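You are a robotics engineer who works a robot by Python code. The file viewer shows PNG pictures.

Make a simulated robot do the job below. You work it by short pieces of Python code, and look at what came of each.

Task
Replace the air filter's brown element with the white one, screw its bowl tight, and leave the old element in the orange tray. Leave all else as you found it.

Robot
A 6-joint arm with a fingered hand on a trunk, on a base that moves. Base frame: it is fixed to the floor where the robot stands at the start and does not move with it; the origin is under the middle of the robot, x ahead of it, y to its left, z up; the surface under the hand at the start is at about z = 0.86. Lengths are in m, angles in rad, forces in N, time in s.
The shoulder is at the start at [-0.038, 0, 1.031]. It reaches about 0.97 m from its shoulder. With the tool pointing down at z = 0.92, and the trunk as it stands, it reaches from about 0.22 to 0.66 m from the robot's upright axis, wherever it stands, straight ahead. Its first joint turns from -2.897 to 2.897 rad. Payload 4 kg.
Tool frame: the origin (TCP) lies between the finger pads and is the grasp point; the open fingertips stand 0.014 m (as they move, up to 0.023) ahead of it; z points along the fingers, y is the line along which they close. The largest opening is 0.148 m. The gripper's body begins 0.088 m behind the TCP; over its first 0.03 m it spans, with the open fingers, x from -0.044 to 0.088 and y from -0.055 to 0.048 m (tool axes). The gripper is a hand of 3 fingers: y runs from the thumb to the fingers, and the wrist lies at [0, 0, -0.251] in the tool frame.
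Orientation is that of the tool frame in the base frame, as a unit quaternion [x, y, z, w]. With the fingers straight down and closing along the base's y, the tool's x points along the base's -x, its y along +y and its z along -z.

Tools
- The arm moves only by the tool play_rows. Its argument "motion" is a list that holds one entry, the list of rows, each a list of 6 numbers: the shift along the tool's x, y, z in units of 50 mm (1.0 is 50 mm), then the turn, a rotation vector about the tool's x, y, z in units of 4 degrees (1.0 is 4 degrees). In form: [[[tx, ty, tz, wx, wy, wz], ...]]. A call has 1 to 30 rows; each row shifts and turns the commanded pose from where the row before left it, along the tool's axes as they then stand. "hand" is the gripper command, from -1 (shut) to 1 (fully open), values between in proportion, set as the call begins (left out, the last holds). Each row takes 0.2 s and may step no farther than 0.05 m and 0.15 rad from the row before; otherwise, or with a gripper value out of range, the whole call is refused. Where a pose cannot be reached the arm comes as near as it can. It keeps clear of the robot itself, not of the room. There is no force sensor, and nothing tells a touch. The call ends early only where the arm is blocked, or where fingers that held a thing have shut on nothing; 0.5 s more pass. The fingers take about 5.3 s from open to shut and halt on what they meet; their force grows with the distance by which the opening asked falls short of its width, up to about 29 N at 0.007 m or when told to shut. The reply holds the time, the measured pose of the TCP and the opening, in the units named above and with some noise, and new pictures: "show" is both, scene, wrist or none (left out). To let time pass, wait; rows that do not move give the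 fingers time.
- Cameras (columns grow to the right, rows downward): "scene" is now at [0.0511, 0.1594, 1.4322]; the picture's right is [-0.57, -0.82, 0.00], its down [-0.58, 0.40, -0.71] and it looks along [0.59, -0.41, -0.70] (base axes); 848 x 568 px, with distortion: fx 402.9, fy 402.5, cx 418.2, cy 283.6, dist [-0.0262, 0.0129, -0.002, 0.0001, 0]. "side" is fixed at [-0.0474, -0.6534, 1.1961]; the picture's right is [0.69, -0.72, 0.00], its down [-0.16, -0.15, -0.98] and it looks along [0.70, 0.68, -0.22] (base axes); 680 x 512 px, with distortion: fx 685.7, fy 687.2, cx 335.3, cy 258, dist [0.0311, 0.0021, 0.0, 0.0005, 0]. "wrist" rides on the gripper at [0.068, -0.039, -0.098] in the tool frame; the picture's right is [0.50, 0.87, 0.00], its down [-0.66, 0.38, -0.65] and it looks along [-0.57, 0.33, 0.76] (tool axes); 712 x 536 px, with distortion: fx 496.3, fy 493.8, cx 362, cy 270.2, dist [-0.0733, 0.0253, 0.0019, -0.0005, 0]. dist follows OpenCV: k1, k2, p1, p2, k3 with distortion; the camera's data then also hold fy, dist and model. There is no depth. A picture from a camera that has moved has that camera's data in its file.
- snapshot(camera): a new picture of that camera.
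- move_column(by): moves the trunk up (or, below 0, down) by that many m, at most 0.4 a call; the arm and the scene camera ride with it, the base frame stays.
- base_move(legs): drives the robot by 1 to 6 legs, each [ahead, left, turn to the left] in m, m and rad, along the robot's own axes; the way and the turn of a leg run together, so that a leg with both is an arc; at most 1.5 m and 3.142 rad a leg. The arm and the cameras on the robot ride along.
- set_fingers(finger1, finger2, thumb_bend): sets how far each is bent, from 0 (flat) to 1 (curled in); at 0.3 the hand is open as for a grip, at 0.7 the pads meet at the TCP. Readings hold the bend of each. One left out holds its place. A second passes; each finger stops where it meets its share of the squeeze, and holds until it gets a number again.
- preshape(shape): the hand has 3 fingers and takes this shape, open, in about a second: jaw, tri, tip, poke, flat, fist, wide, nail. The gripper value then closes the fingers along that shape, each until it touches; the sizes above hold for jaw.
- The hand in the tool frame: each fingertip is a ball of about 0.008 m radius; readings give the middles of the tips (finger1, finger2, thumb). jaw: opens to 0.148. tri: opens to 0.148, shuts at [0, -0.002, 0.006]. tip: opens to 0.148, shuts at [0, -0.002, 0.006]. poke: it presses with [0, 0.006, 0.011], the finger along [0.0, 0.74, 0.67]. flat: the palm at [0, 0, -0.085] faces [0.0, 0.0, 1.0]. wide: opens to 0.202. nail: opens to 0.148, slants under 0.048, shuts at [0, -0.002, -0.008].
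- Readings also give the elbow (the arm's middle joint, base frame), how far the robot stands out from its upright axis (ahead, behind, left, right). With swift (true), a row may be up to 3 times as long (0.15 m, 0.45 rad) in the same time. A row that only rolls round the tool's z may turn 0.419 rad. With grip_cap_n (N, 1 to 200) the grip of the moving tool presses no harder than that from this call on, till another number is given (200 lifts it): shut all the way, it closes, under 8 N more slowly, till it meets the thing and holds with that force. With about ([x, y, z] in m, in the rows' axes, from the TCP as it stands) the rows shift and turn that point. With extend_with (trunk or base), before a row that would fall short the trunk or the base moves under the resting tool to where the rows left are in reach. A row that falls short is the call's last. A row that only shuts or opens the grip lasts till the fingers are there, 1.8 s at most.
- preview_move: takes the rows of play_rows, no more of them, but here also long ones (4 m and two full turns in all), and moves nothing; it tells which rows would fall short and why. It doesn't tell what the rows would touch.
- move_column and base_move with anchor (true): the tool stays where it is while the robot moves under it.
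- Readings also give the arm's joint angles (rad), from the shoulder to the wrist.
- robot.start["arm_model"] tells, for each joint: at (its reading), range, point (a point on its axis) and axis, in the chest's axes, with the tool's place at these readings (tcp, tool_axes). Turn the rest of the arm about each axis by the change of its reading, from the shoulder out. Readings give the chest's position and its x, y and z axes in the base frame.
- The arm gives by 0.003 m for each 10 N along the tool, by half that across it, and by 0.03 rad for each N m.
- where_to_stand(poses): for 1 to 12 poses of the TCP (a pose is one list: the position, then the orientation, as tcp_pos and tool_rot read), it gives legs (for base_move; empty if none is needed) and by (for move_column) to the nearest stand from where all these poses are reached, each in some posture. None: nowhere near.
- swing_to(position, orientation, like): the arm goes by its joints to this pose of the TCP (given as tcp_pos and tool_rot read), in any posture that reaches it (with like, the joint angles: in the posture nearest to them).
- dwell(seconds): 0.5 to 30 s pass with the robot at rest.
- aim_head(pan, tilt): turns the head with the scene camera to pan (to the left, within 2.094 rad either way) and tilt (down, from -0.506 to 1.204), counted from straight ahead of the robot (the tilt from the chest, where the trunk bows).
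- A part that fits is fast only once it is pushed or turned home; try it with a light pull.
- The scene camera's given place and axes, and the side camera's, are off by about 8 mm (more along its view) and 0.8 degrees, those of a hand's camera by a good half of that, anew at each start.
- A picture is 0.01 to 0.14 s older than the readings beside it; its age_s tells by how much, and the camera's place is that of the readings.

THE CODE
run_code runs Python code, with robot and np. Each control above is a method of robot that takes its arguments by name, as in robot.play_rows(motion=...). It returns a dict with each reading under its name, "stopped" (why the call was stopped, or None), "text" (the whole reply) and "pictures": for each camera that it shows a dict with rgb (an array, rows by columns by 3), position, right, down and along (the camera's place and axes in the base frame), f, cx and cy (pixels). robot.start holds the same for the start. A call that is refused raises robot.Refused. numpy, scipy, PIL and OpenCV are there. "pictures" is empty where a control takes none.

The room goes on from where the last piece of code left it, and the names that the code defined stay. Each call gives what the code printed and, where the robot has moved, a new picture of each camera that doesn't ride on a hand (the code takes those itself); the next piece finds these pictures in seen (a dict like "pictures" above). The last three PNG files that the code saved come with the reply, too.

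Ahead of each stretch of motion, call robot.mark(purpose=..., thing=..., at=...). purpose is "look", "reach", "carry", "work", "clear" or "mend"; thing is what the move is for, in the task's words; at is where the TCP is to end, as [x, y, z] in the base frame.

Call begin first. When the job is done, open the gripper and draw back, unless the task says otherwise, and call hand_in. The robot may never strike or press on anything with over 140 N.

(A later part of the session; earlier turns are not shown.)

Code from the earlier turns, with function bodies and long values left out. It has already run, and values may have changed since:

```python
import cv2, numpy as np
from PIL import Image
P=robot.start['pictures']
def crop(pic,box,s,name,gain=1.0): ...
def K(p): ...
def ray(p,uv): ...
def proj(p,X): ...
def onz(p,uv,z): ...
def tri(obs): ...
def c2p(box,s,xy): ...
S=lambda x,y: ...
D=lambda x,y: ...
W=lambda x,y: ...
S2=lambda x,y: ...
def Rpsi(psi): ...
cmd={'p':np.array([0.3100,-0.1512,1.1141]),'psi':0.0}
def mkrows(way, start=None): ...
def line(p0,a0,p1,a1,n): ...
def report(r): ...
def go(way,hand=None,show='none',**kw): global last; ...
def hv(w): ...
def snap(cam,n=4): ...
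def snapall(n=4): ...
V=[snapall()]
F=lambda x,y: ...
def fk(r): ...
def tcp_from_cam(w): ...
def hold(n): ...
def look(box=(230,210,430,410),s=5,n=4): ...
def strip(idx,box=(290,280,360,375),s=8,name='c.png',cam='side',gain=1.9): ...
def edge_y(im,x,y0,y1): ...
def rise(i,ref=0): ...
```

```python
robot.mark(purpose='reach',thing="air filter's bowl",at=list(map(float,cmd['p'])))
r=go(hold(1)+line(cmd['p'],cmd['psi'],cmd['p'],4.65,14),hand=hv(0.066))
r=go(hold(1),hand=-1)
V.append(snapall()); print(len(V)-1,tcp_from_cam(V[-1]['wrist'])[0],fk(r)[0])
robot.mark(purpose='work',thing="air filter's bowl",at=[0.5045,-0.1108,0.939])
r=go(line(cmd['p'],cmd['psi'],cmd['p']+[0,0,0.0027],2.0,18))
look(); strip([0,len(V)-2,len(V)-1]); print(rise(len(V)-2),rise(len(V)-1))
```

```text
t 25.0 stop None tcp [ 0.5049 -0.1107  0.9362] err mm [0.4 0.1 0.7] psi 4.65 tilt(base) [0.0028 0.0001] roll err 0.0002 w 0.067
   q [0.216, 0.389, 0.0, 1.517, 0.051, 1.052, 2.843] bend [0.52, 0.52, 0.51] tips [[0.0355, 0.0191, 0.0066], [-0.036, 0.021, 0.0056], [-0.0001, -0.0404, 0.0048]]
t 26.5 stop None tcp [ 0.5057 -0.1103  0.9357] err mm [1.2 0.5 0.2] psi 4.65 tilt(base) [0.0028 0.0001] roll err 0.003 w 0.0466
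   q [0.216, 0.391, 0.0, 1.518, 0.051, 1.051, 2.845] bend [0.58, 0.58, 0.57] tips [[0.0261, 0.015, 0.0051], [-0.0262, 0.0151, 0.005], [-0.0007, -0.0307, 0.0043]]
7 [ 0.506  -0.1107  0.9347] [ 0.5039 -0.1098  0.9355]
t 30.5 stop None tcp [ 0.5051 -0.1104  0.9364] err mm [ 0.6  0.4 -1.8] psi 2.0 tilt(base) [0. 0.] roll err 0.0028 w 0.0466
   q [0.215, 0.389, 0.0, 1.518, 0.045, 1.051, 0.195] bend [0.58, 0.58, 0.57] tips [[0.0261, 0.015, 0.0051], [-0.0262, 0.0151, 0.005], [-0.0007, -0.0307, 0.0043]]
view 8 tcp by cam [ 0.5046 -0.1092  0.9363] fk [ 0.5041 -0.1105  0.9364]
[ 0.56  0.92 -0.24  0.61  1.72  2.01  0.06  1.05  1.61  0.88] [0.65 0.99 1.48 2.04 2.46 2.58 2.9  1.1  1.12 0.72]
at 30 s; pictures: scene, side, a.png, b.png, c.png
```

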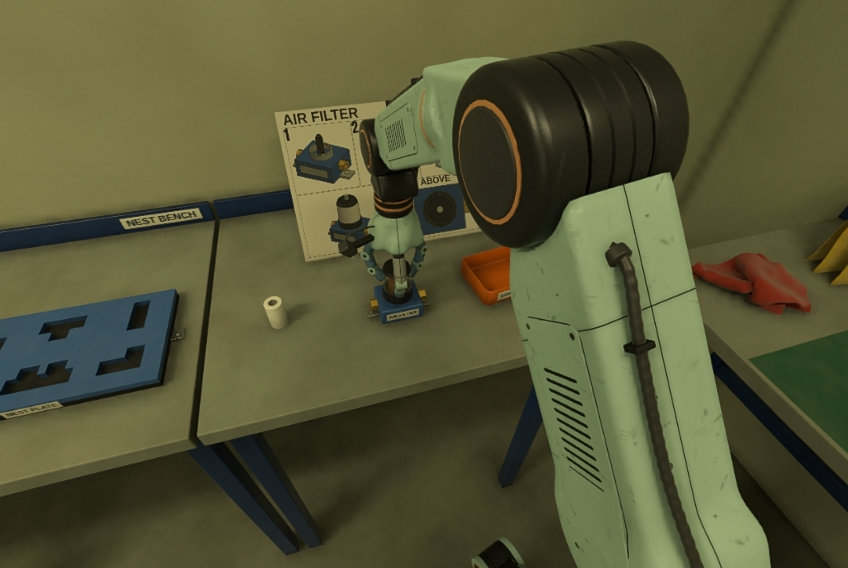

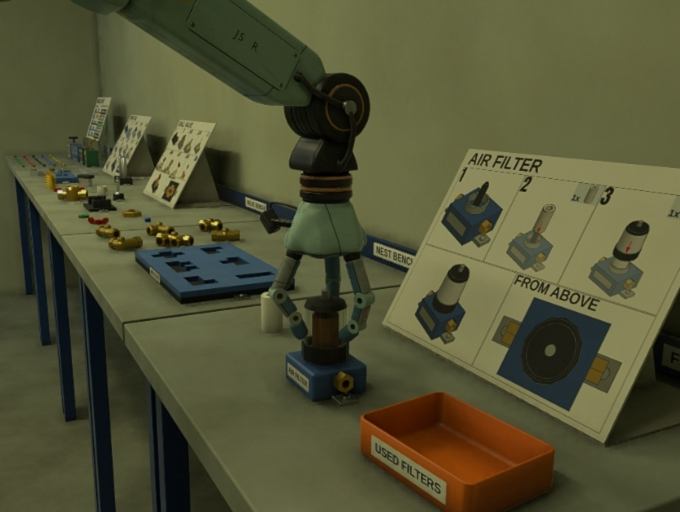

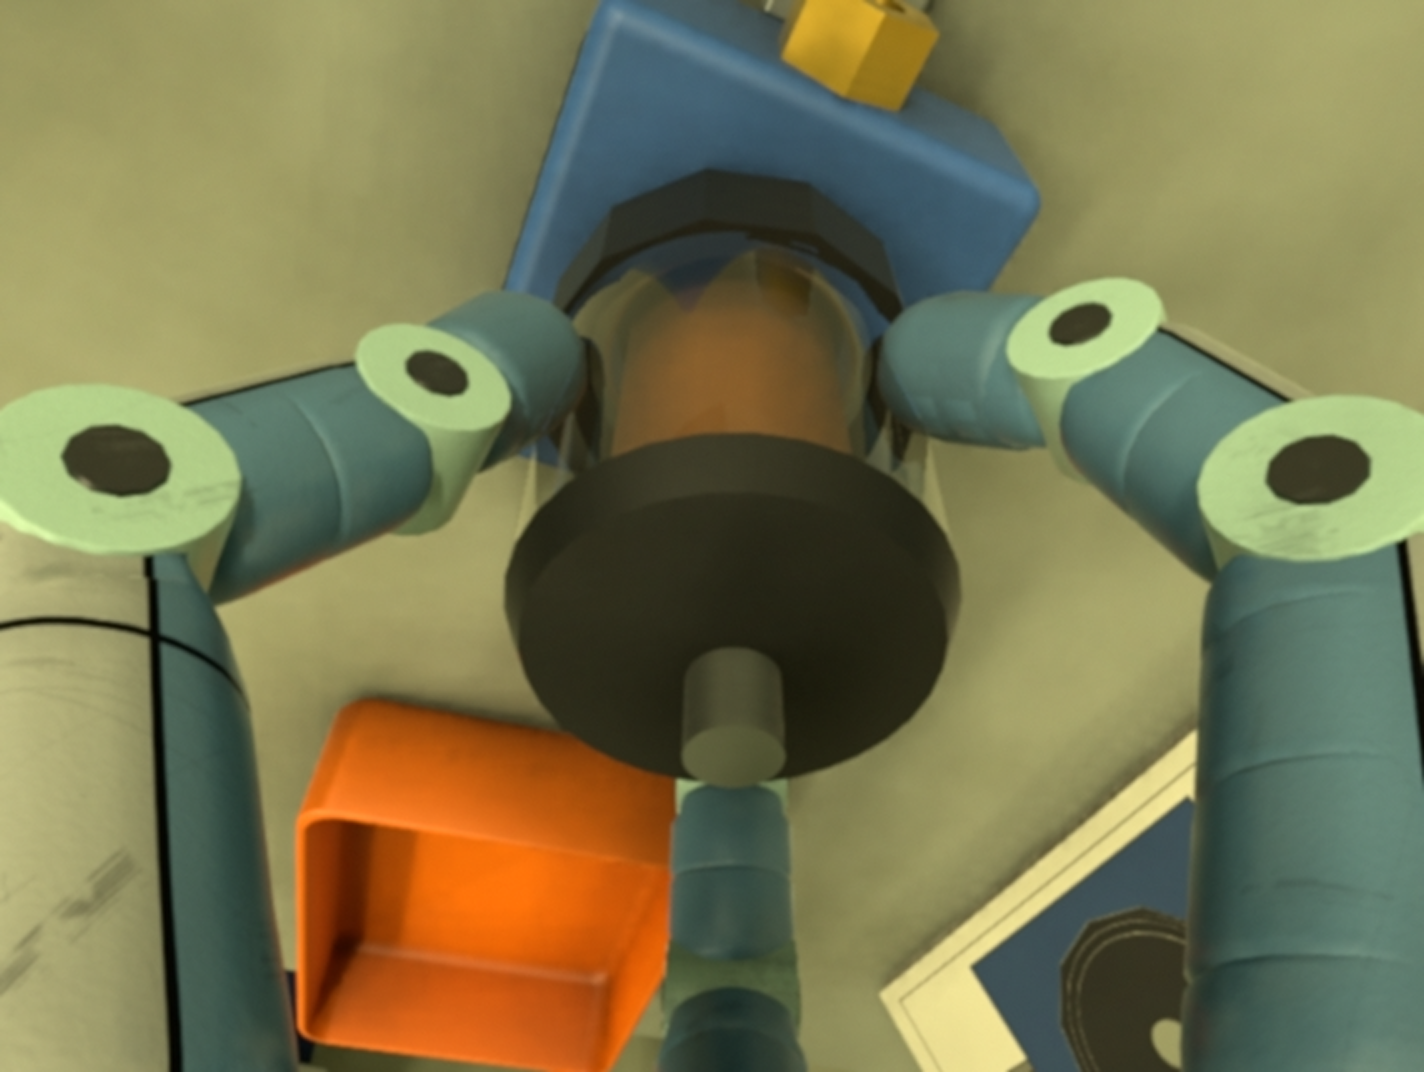

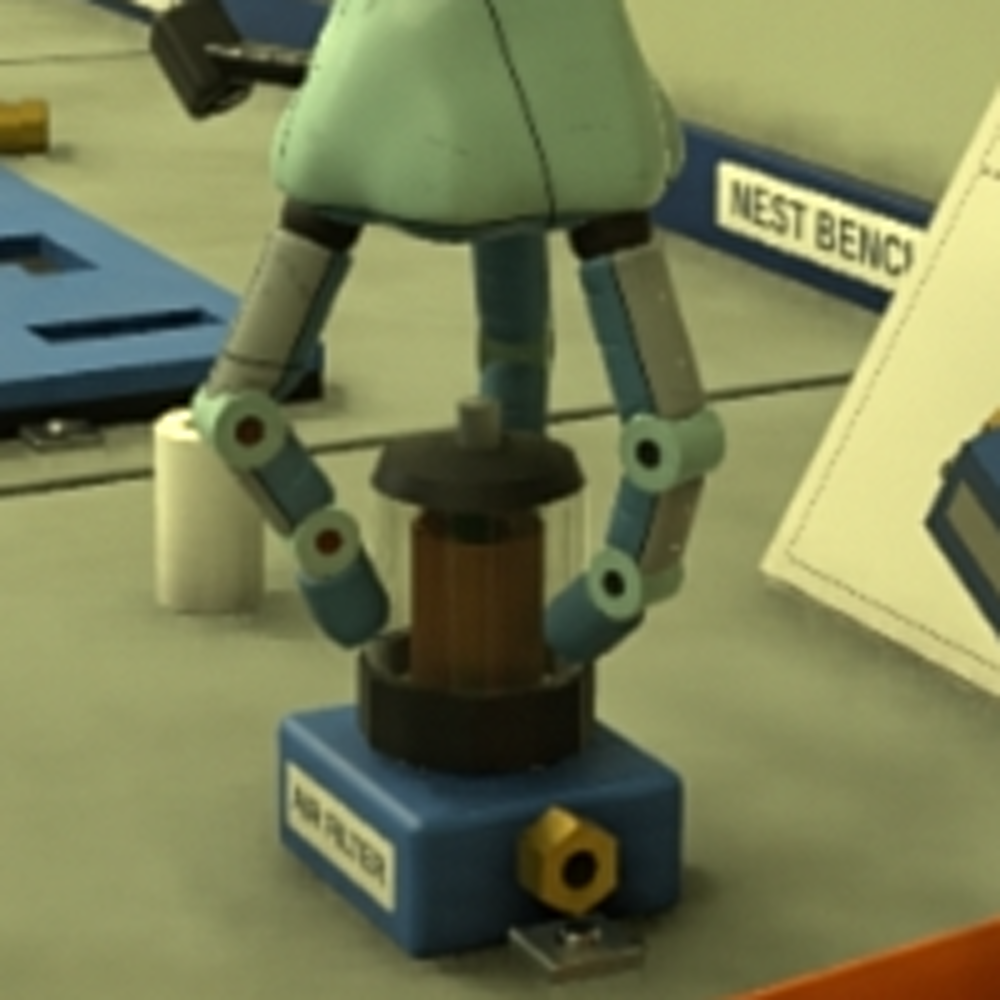

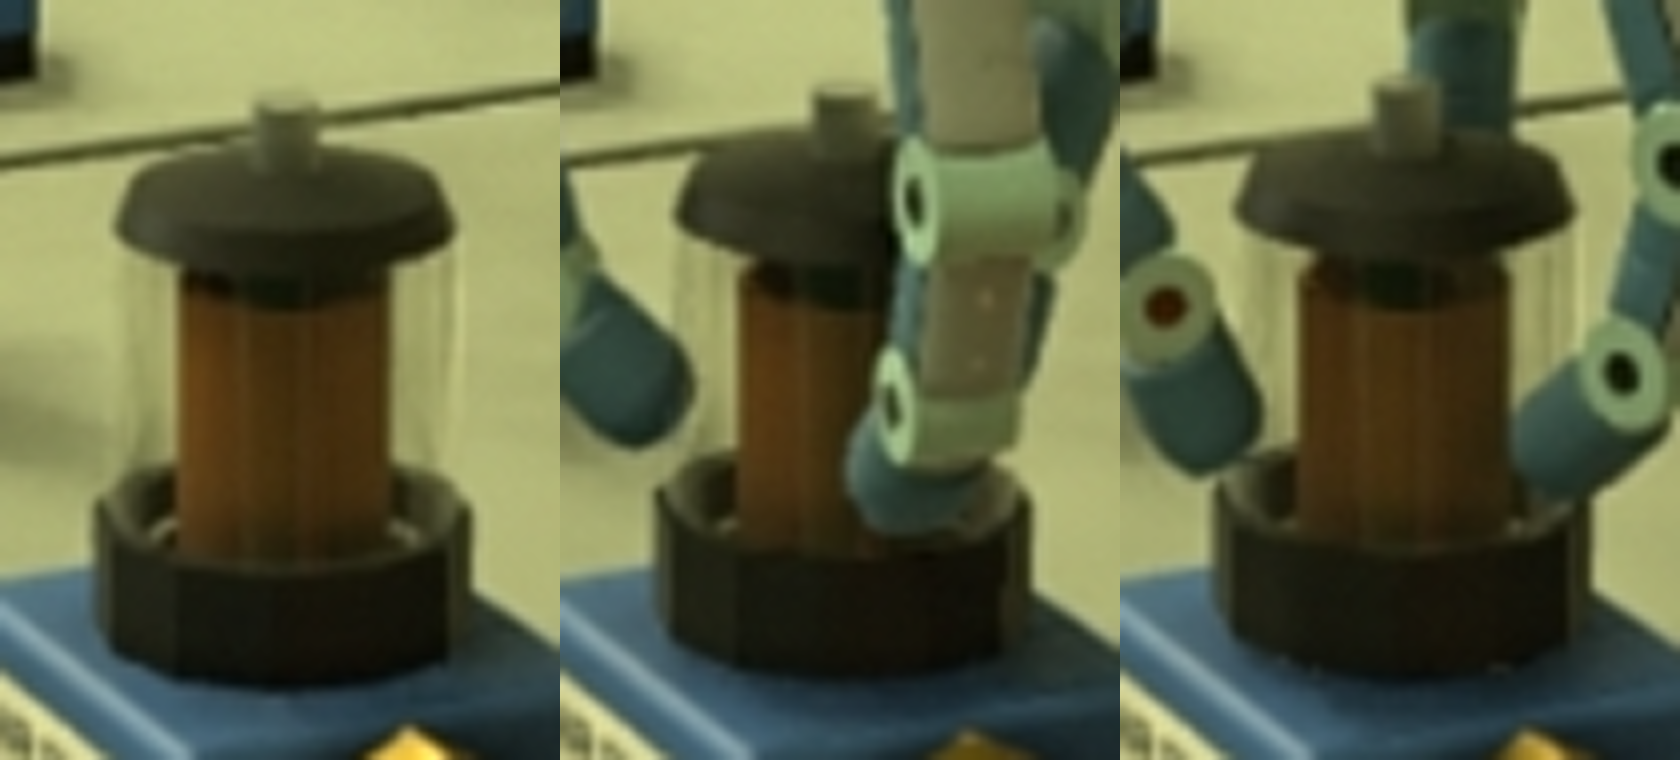

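```python
r=go(line(cmd['p'],cmd['psi'],cmd['p']+[0,0,0.0011],-1.07,21))
look(); strip([0,len(V)-2,len(V)-1]); print(rise(len(V)-2),rise(len(V)-1))
```

```text
t 35.1 stop None tcp [ 0.505  -0.1103  0.9379] err mm [ 0.5  0.5 -1.4] psi -1.07 tilt(base) [-0.0003  0.0045] roll err 0.0022 w 0.0465
   q [0.215, 0.393, 0.0, 1.508, 0.044, 1.063, -2.869] bend [0.58, 0.58, 0.57] tips [[0.0261, 0.015, 0.0051], [-0.0262, 0.0151, 0.005], [-0.0007, -0.0307, 0.0043]]
view 9 tcp by cam [ 0.5051 -0.1118  0.9369] fk [ 0.5043 -0.1107  0.9375]
[0.65 0.99 1.48 2.04 2.46 2.58 2.9  1.1  1.12 0.72] [0.81 1.07 2.41 1.73 3.06 3.45 3.78 1.3  1.49 1.2 ]
at 35 s; pictures: scene, side, a.png, b.png, c.png
```

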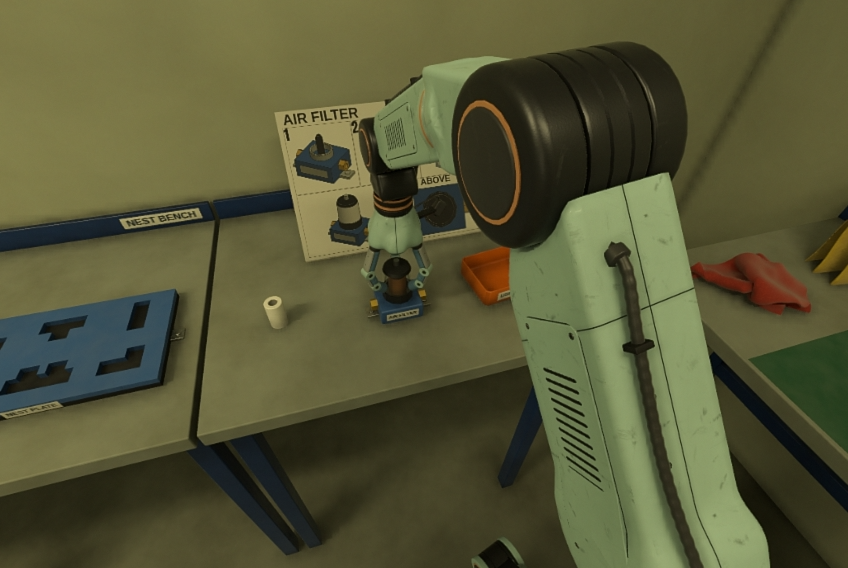

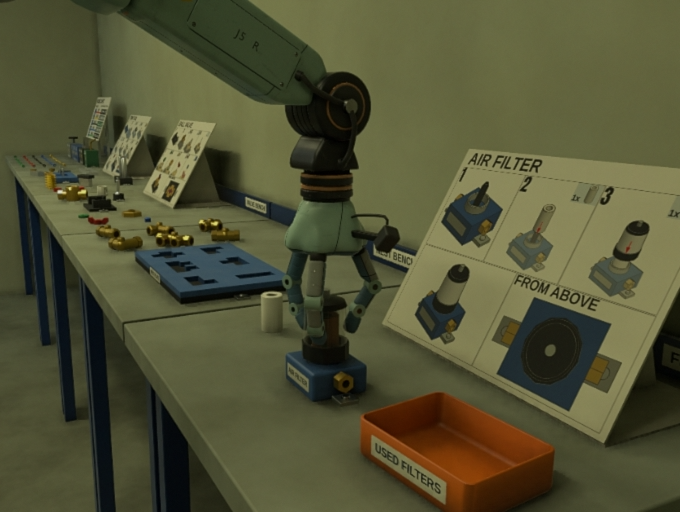

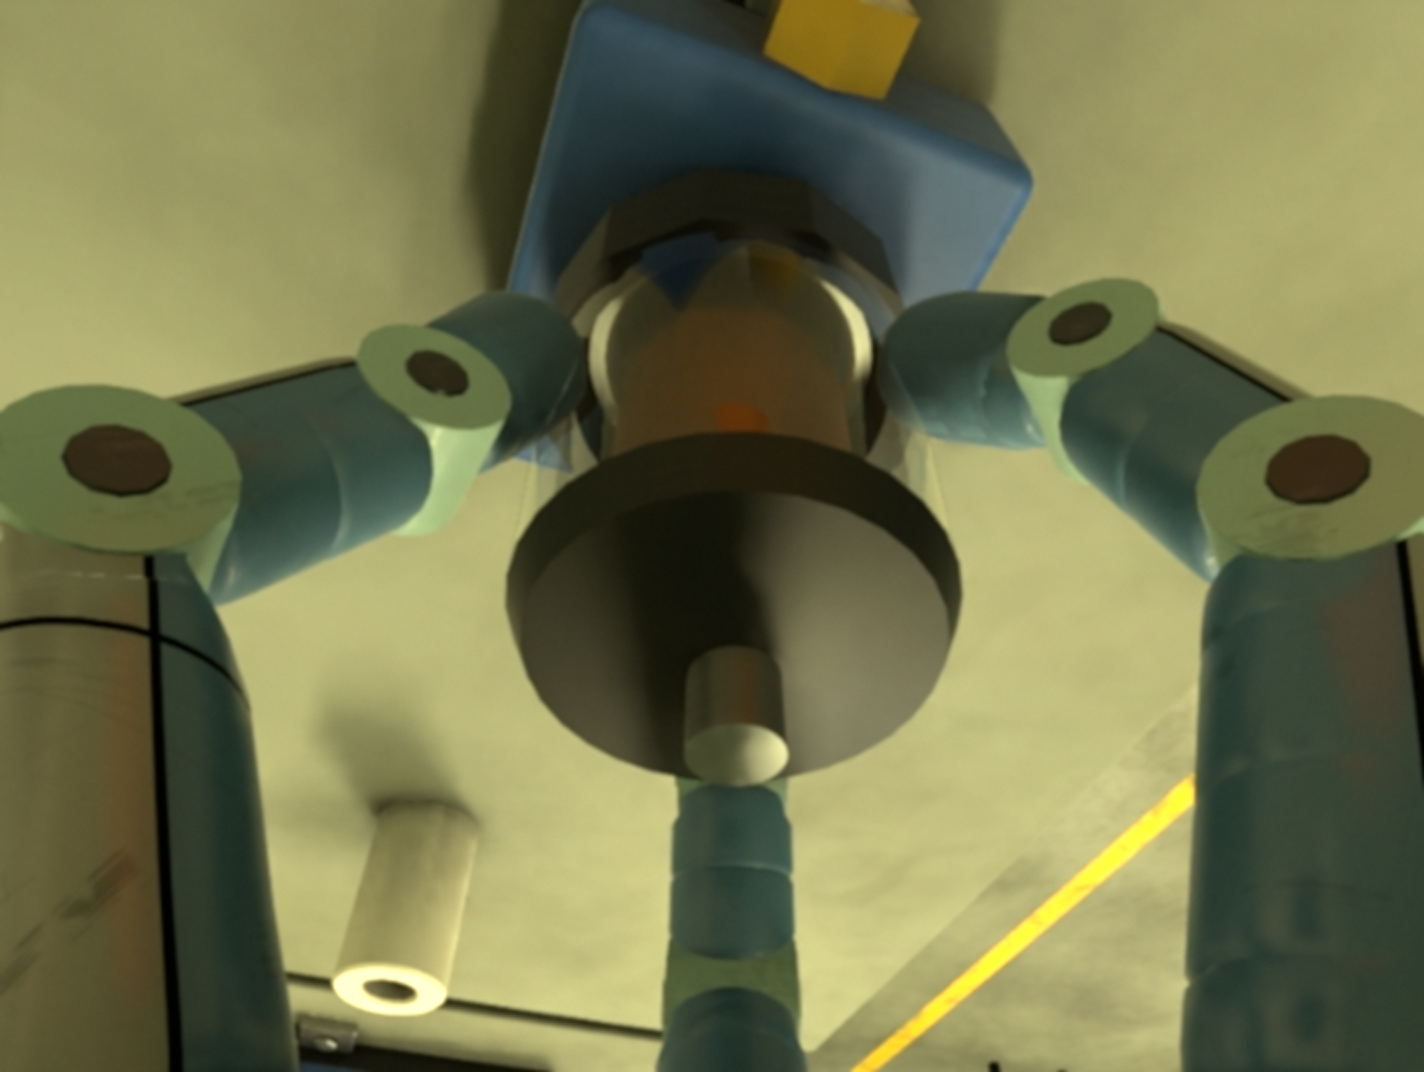

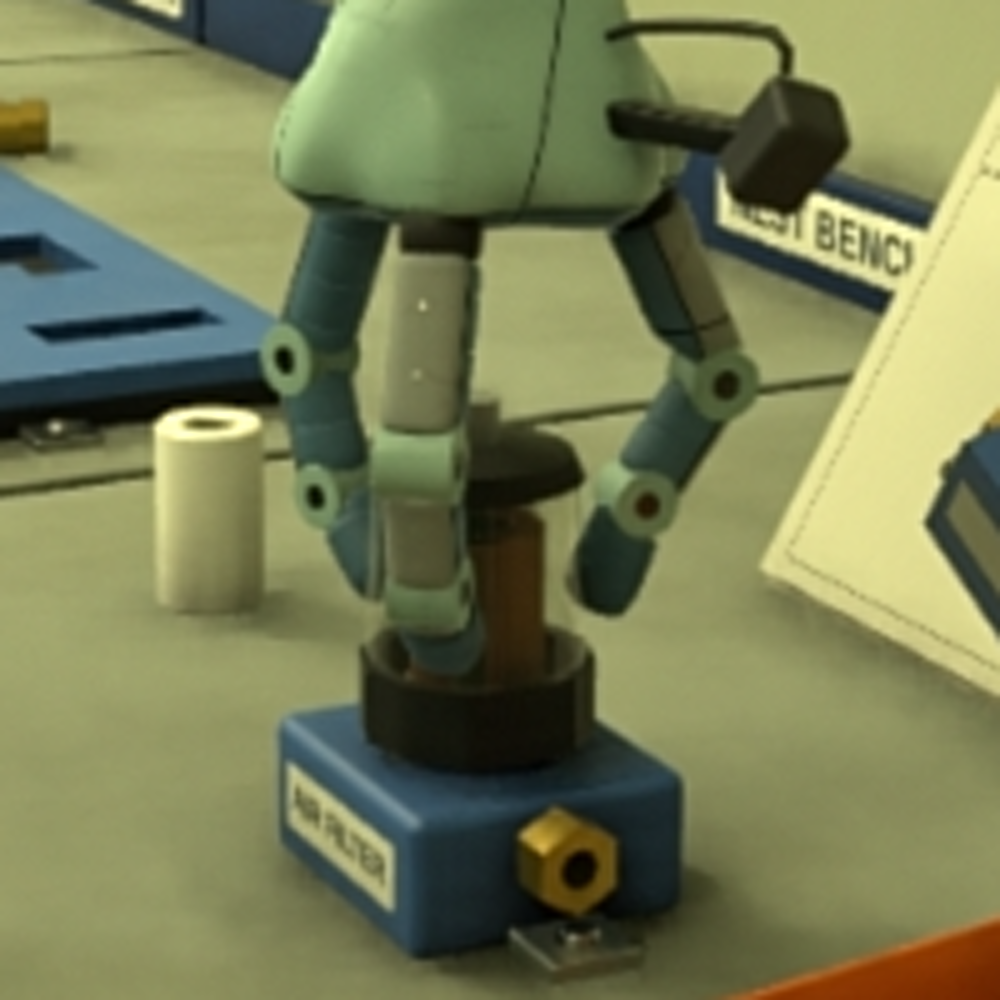

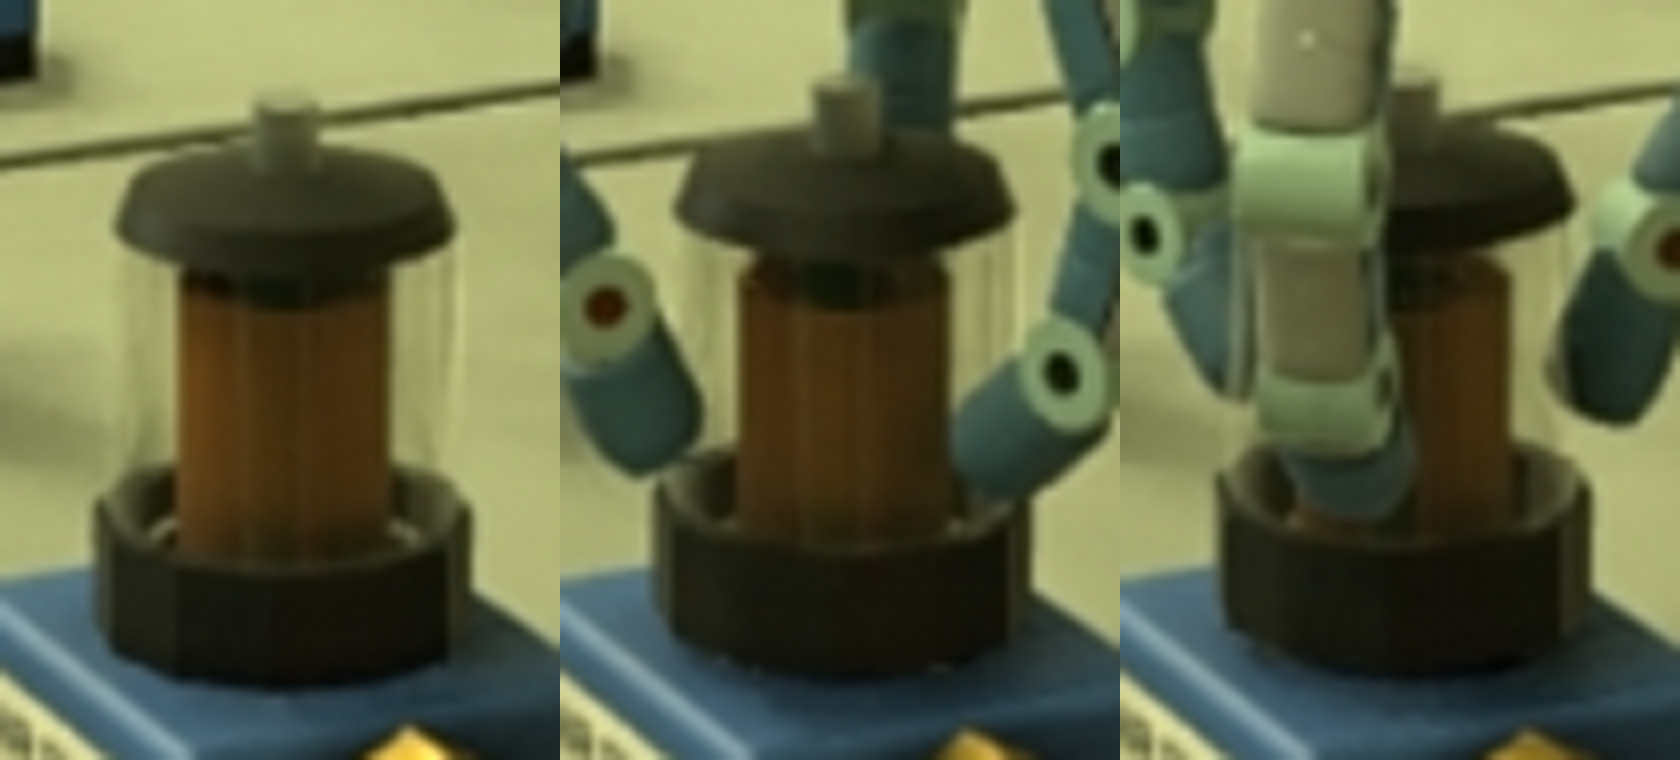

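```python
robot.mark(purpose='reach',thing="air filter's bowl",at=list(map(float,cmd['p'])))
r=go(hold(1)+line(cmd['p'],cmd['psi'],cmd['p'],4.65,14),hand=hv(0.066))
r=go(hold(1),hand=-1)
V.append(snapall()); print(len(V)-1,tcp_from_cam(V[-1]['wrist'])[0],fk(r)[0])
robot.mark(purpose='work',thing="air filter's bowl",at=[0.5045,-0.1108,0.942])
r=go(line(cmd['p'],cmd['psi'],cmd['p']+[0,0,0.003],2.0,18))
look(); strip([0,len(V)-2,len(V)-1]); print(rise(len(V)-2),rise(len(V)-1))
```

```text
t 39.8 stop None tcp [ 0.5042 -0.111   0.94  ] err mm [-0.3 -0.2  0.7] psi 4.65 tilt(base) [0.0028 0.0001] roll err -0.0013 w 0.066
   q [0.218, 0.387, 0.0, 1.513, 0.051, 1.059, 2.84] bend [0.52, 0.53, 0.52] tips [[0.035, 0.0209, 0.0061], [-0.0348, 0.0198, 0.0062], [0.0, -0.0414, 0.0055]]
t 41.2 stop None tcp [ 0.505  -0.111   0.9386] err mm [ 0.5 -0.2 -0.7] psi 4.65 tilt(base) [0.0028 0.0001] roll err -0.0013 w 0.048
   q [0.218, 0.387, 0.0, 1.515, 0.051, 1.058, 2.84] bend [0.59, 0.58, 0.57] tips [[0.0263, 0.0142, 0.0051], [-0.0256, 0.0148, 0.0045], [0.0002, -0.0308, 0.0048]]
10 [ 0.5053 -0.1106  0.9392] [ 0.5034 -0.1106  0.9387]
t 45.2 stop None tcp [ 0.5052 -0.1105  0.9412] err mm [ 0.7  0.3 -1.1] psi 2.0 tilt(base) [-0.0022  0.0034] roll err -0.0034 w 0.0483
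   q [0.215, 0.387, 0.0, 1.508, 0.044, 1.066, 0.194] bend [0.59, 0.58, 0.57] tips [[0.0263, 0.0142, 0.0051], [-0.0256, 0.0148, 0.0045], [-0.0003, -0.0303, 0.0047]]
view 11 tcp by cam [ 0.5057 -0.1101  0.939 ] fk [ 0.5057 -0.1093  0.9409]
[ 0.63  0.75  2.4  -3.95 -3.4   3.47 -2.52  1.35  1.67  1.21] [0.49 0.54 2.08 1.32 3.29 4.19 4.23 1.36 1.82 1.01]
at 45 s; pictures: scene, side, a.png, b.png, c.png
```

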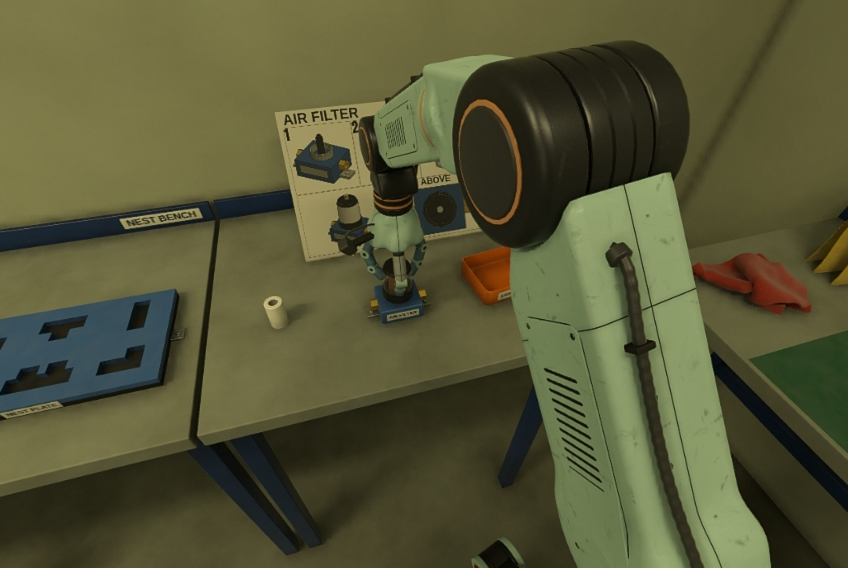

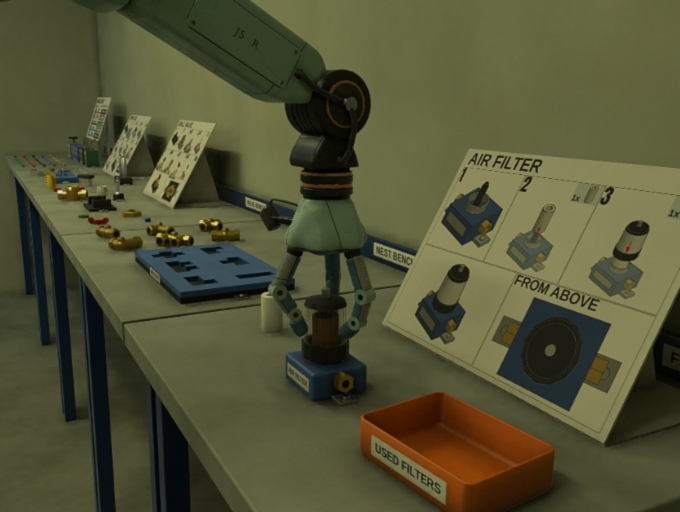

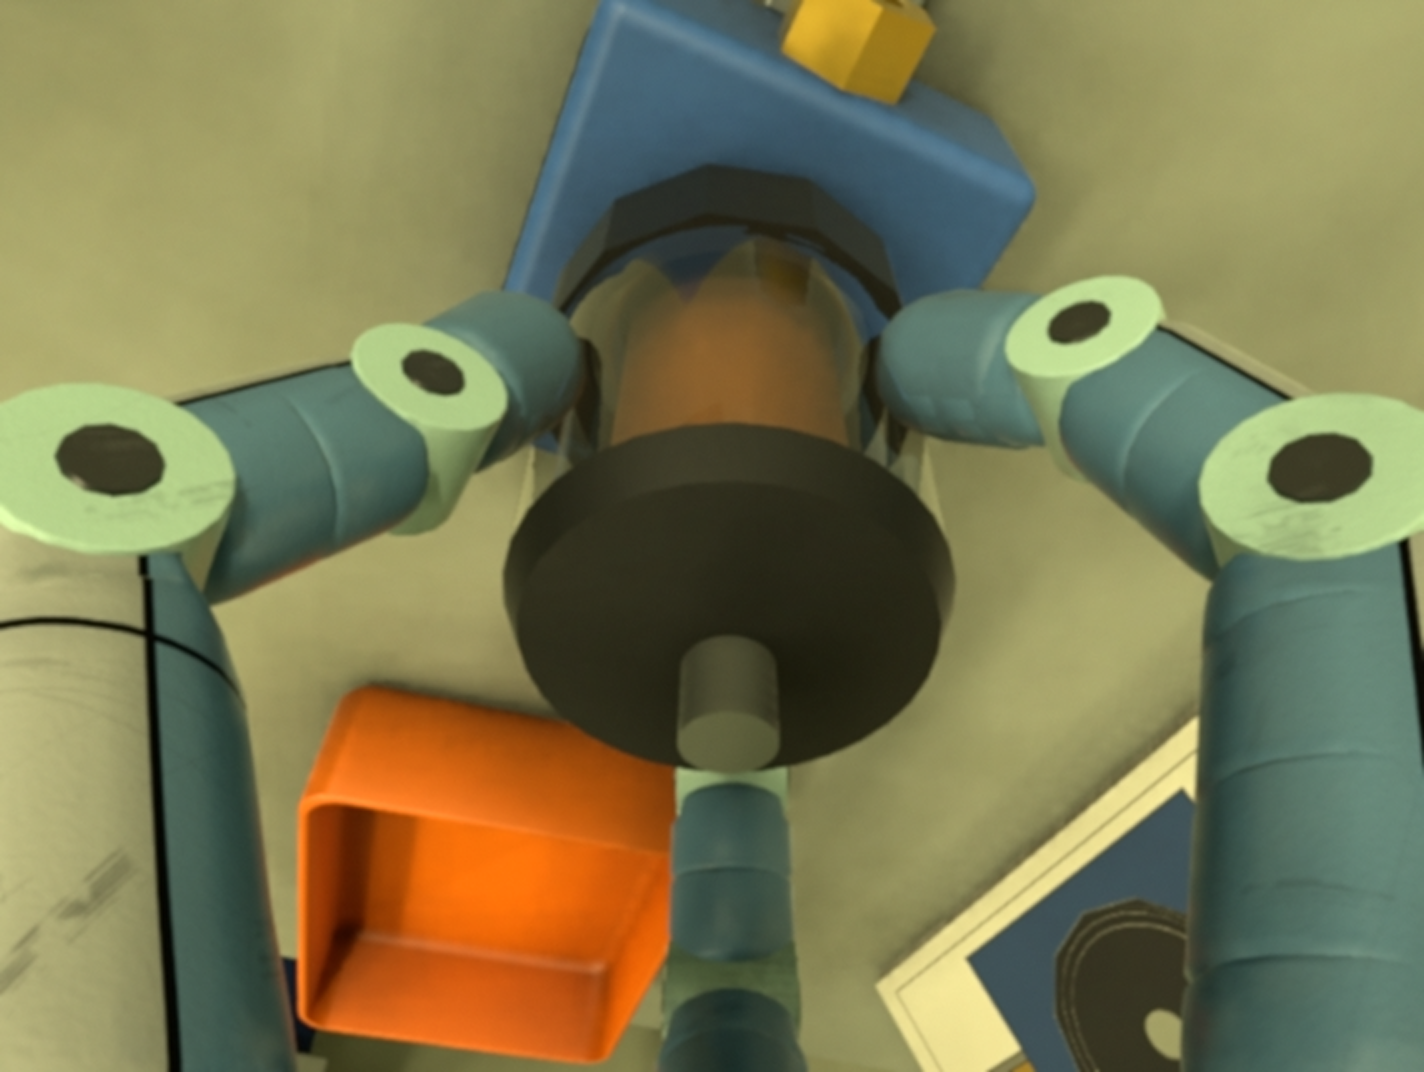

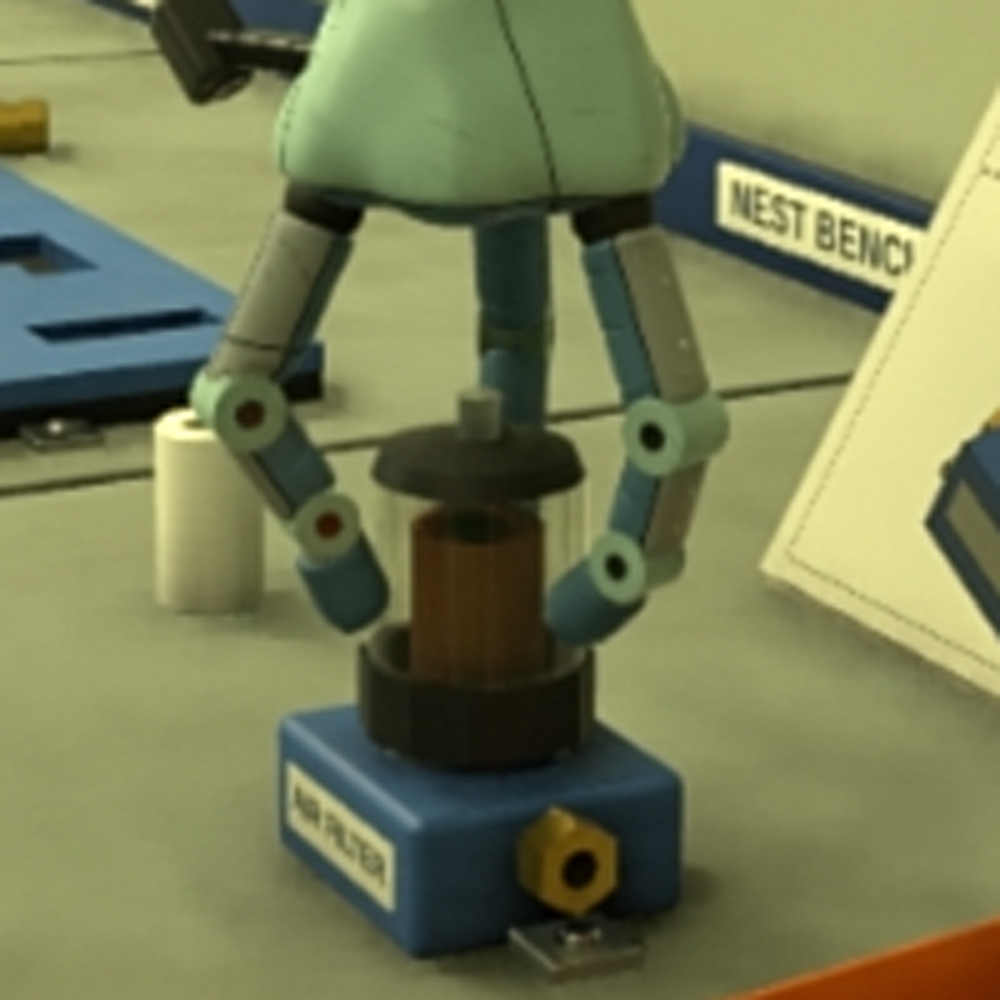

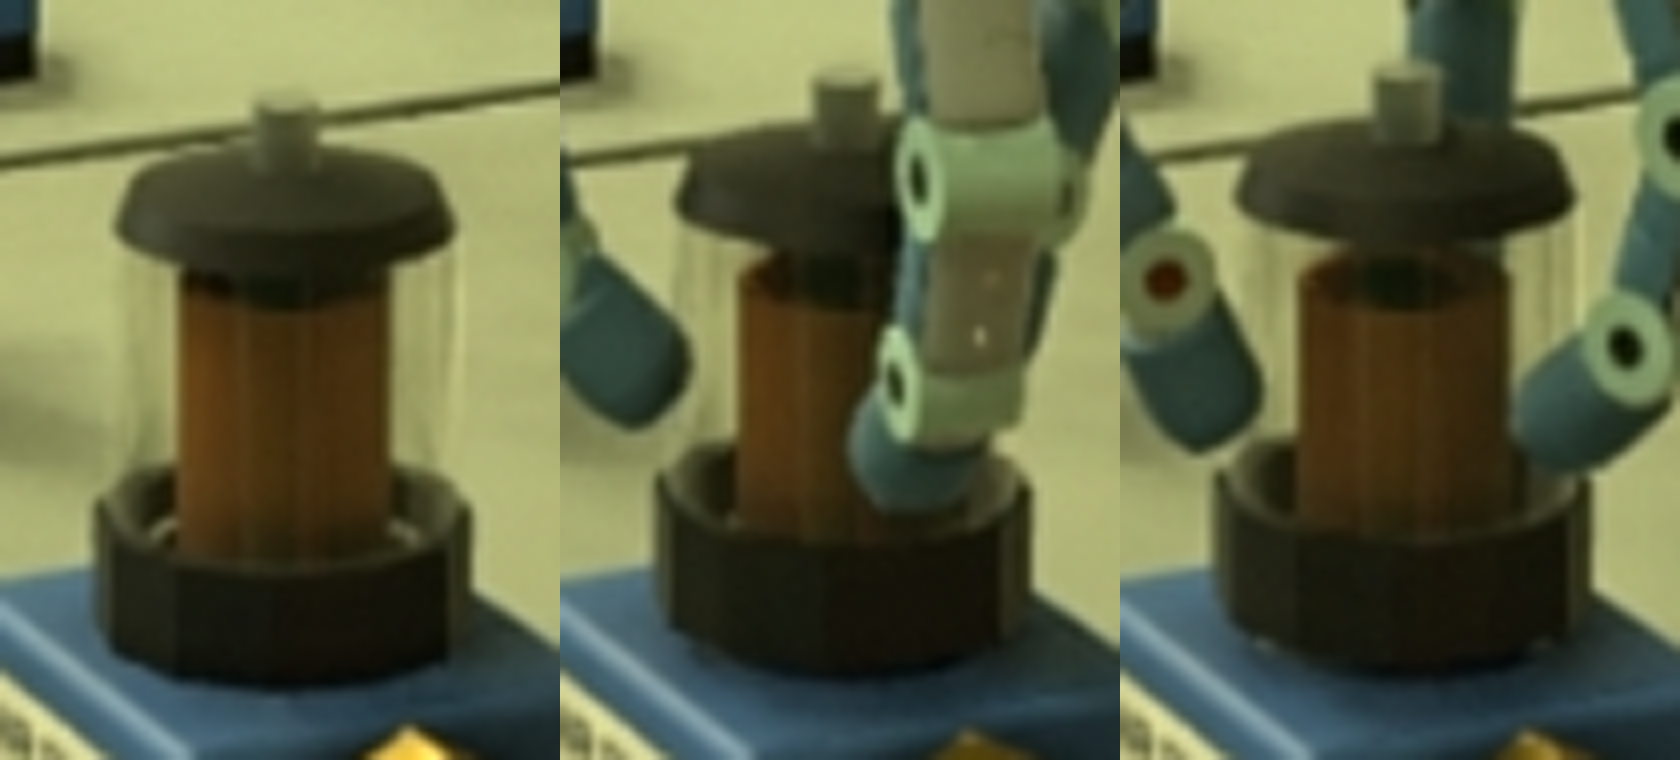

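```python
r=go(line(cmd['p'],cmd['psi'],cmd['p']+[0,0,0.0014],-1.07,21))
look(); strip([9,len(V)-2,len(V)-1]); print(rise(len(V)-2),rise(len(V)-1))
```

```text
t 49.7 stop None tcp [ 0.5052 -0.1117  0.9425] err mm [ 0.7 -0.9 -1.2] psi -1.07 tilt(base) [-0.0003  0.0045] roll err -0.0023 w 0.0479
   q [0.216, 0.387, 0.0, 1.506, 0.047, 1.072, -2.878] bend [0.59, 0.58, 0.57] tips [[0.0263, 0.0142, 0.0051], [-0.0256, 0.0148, 0.0045], [-0.0003, -0.0303, 0.0047]]
view 12 tcp by cam [ 0.5056 -0.1116  0.941 ] fk [ 0.5046 -0.1093  0.9415]
[0.49 0.54 2.08 1.32 3.29 4.19 4.23 1.36 1.82 1.01] [ 0.39  0.68 -3.9   1.47  2.71  4.33  4.56  1.5   1.59  1.09]
at 50 s; pictures: scene, side, a.png, b.png, c.png
```

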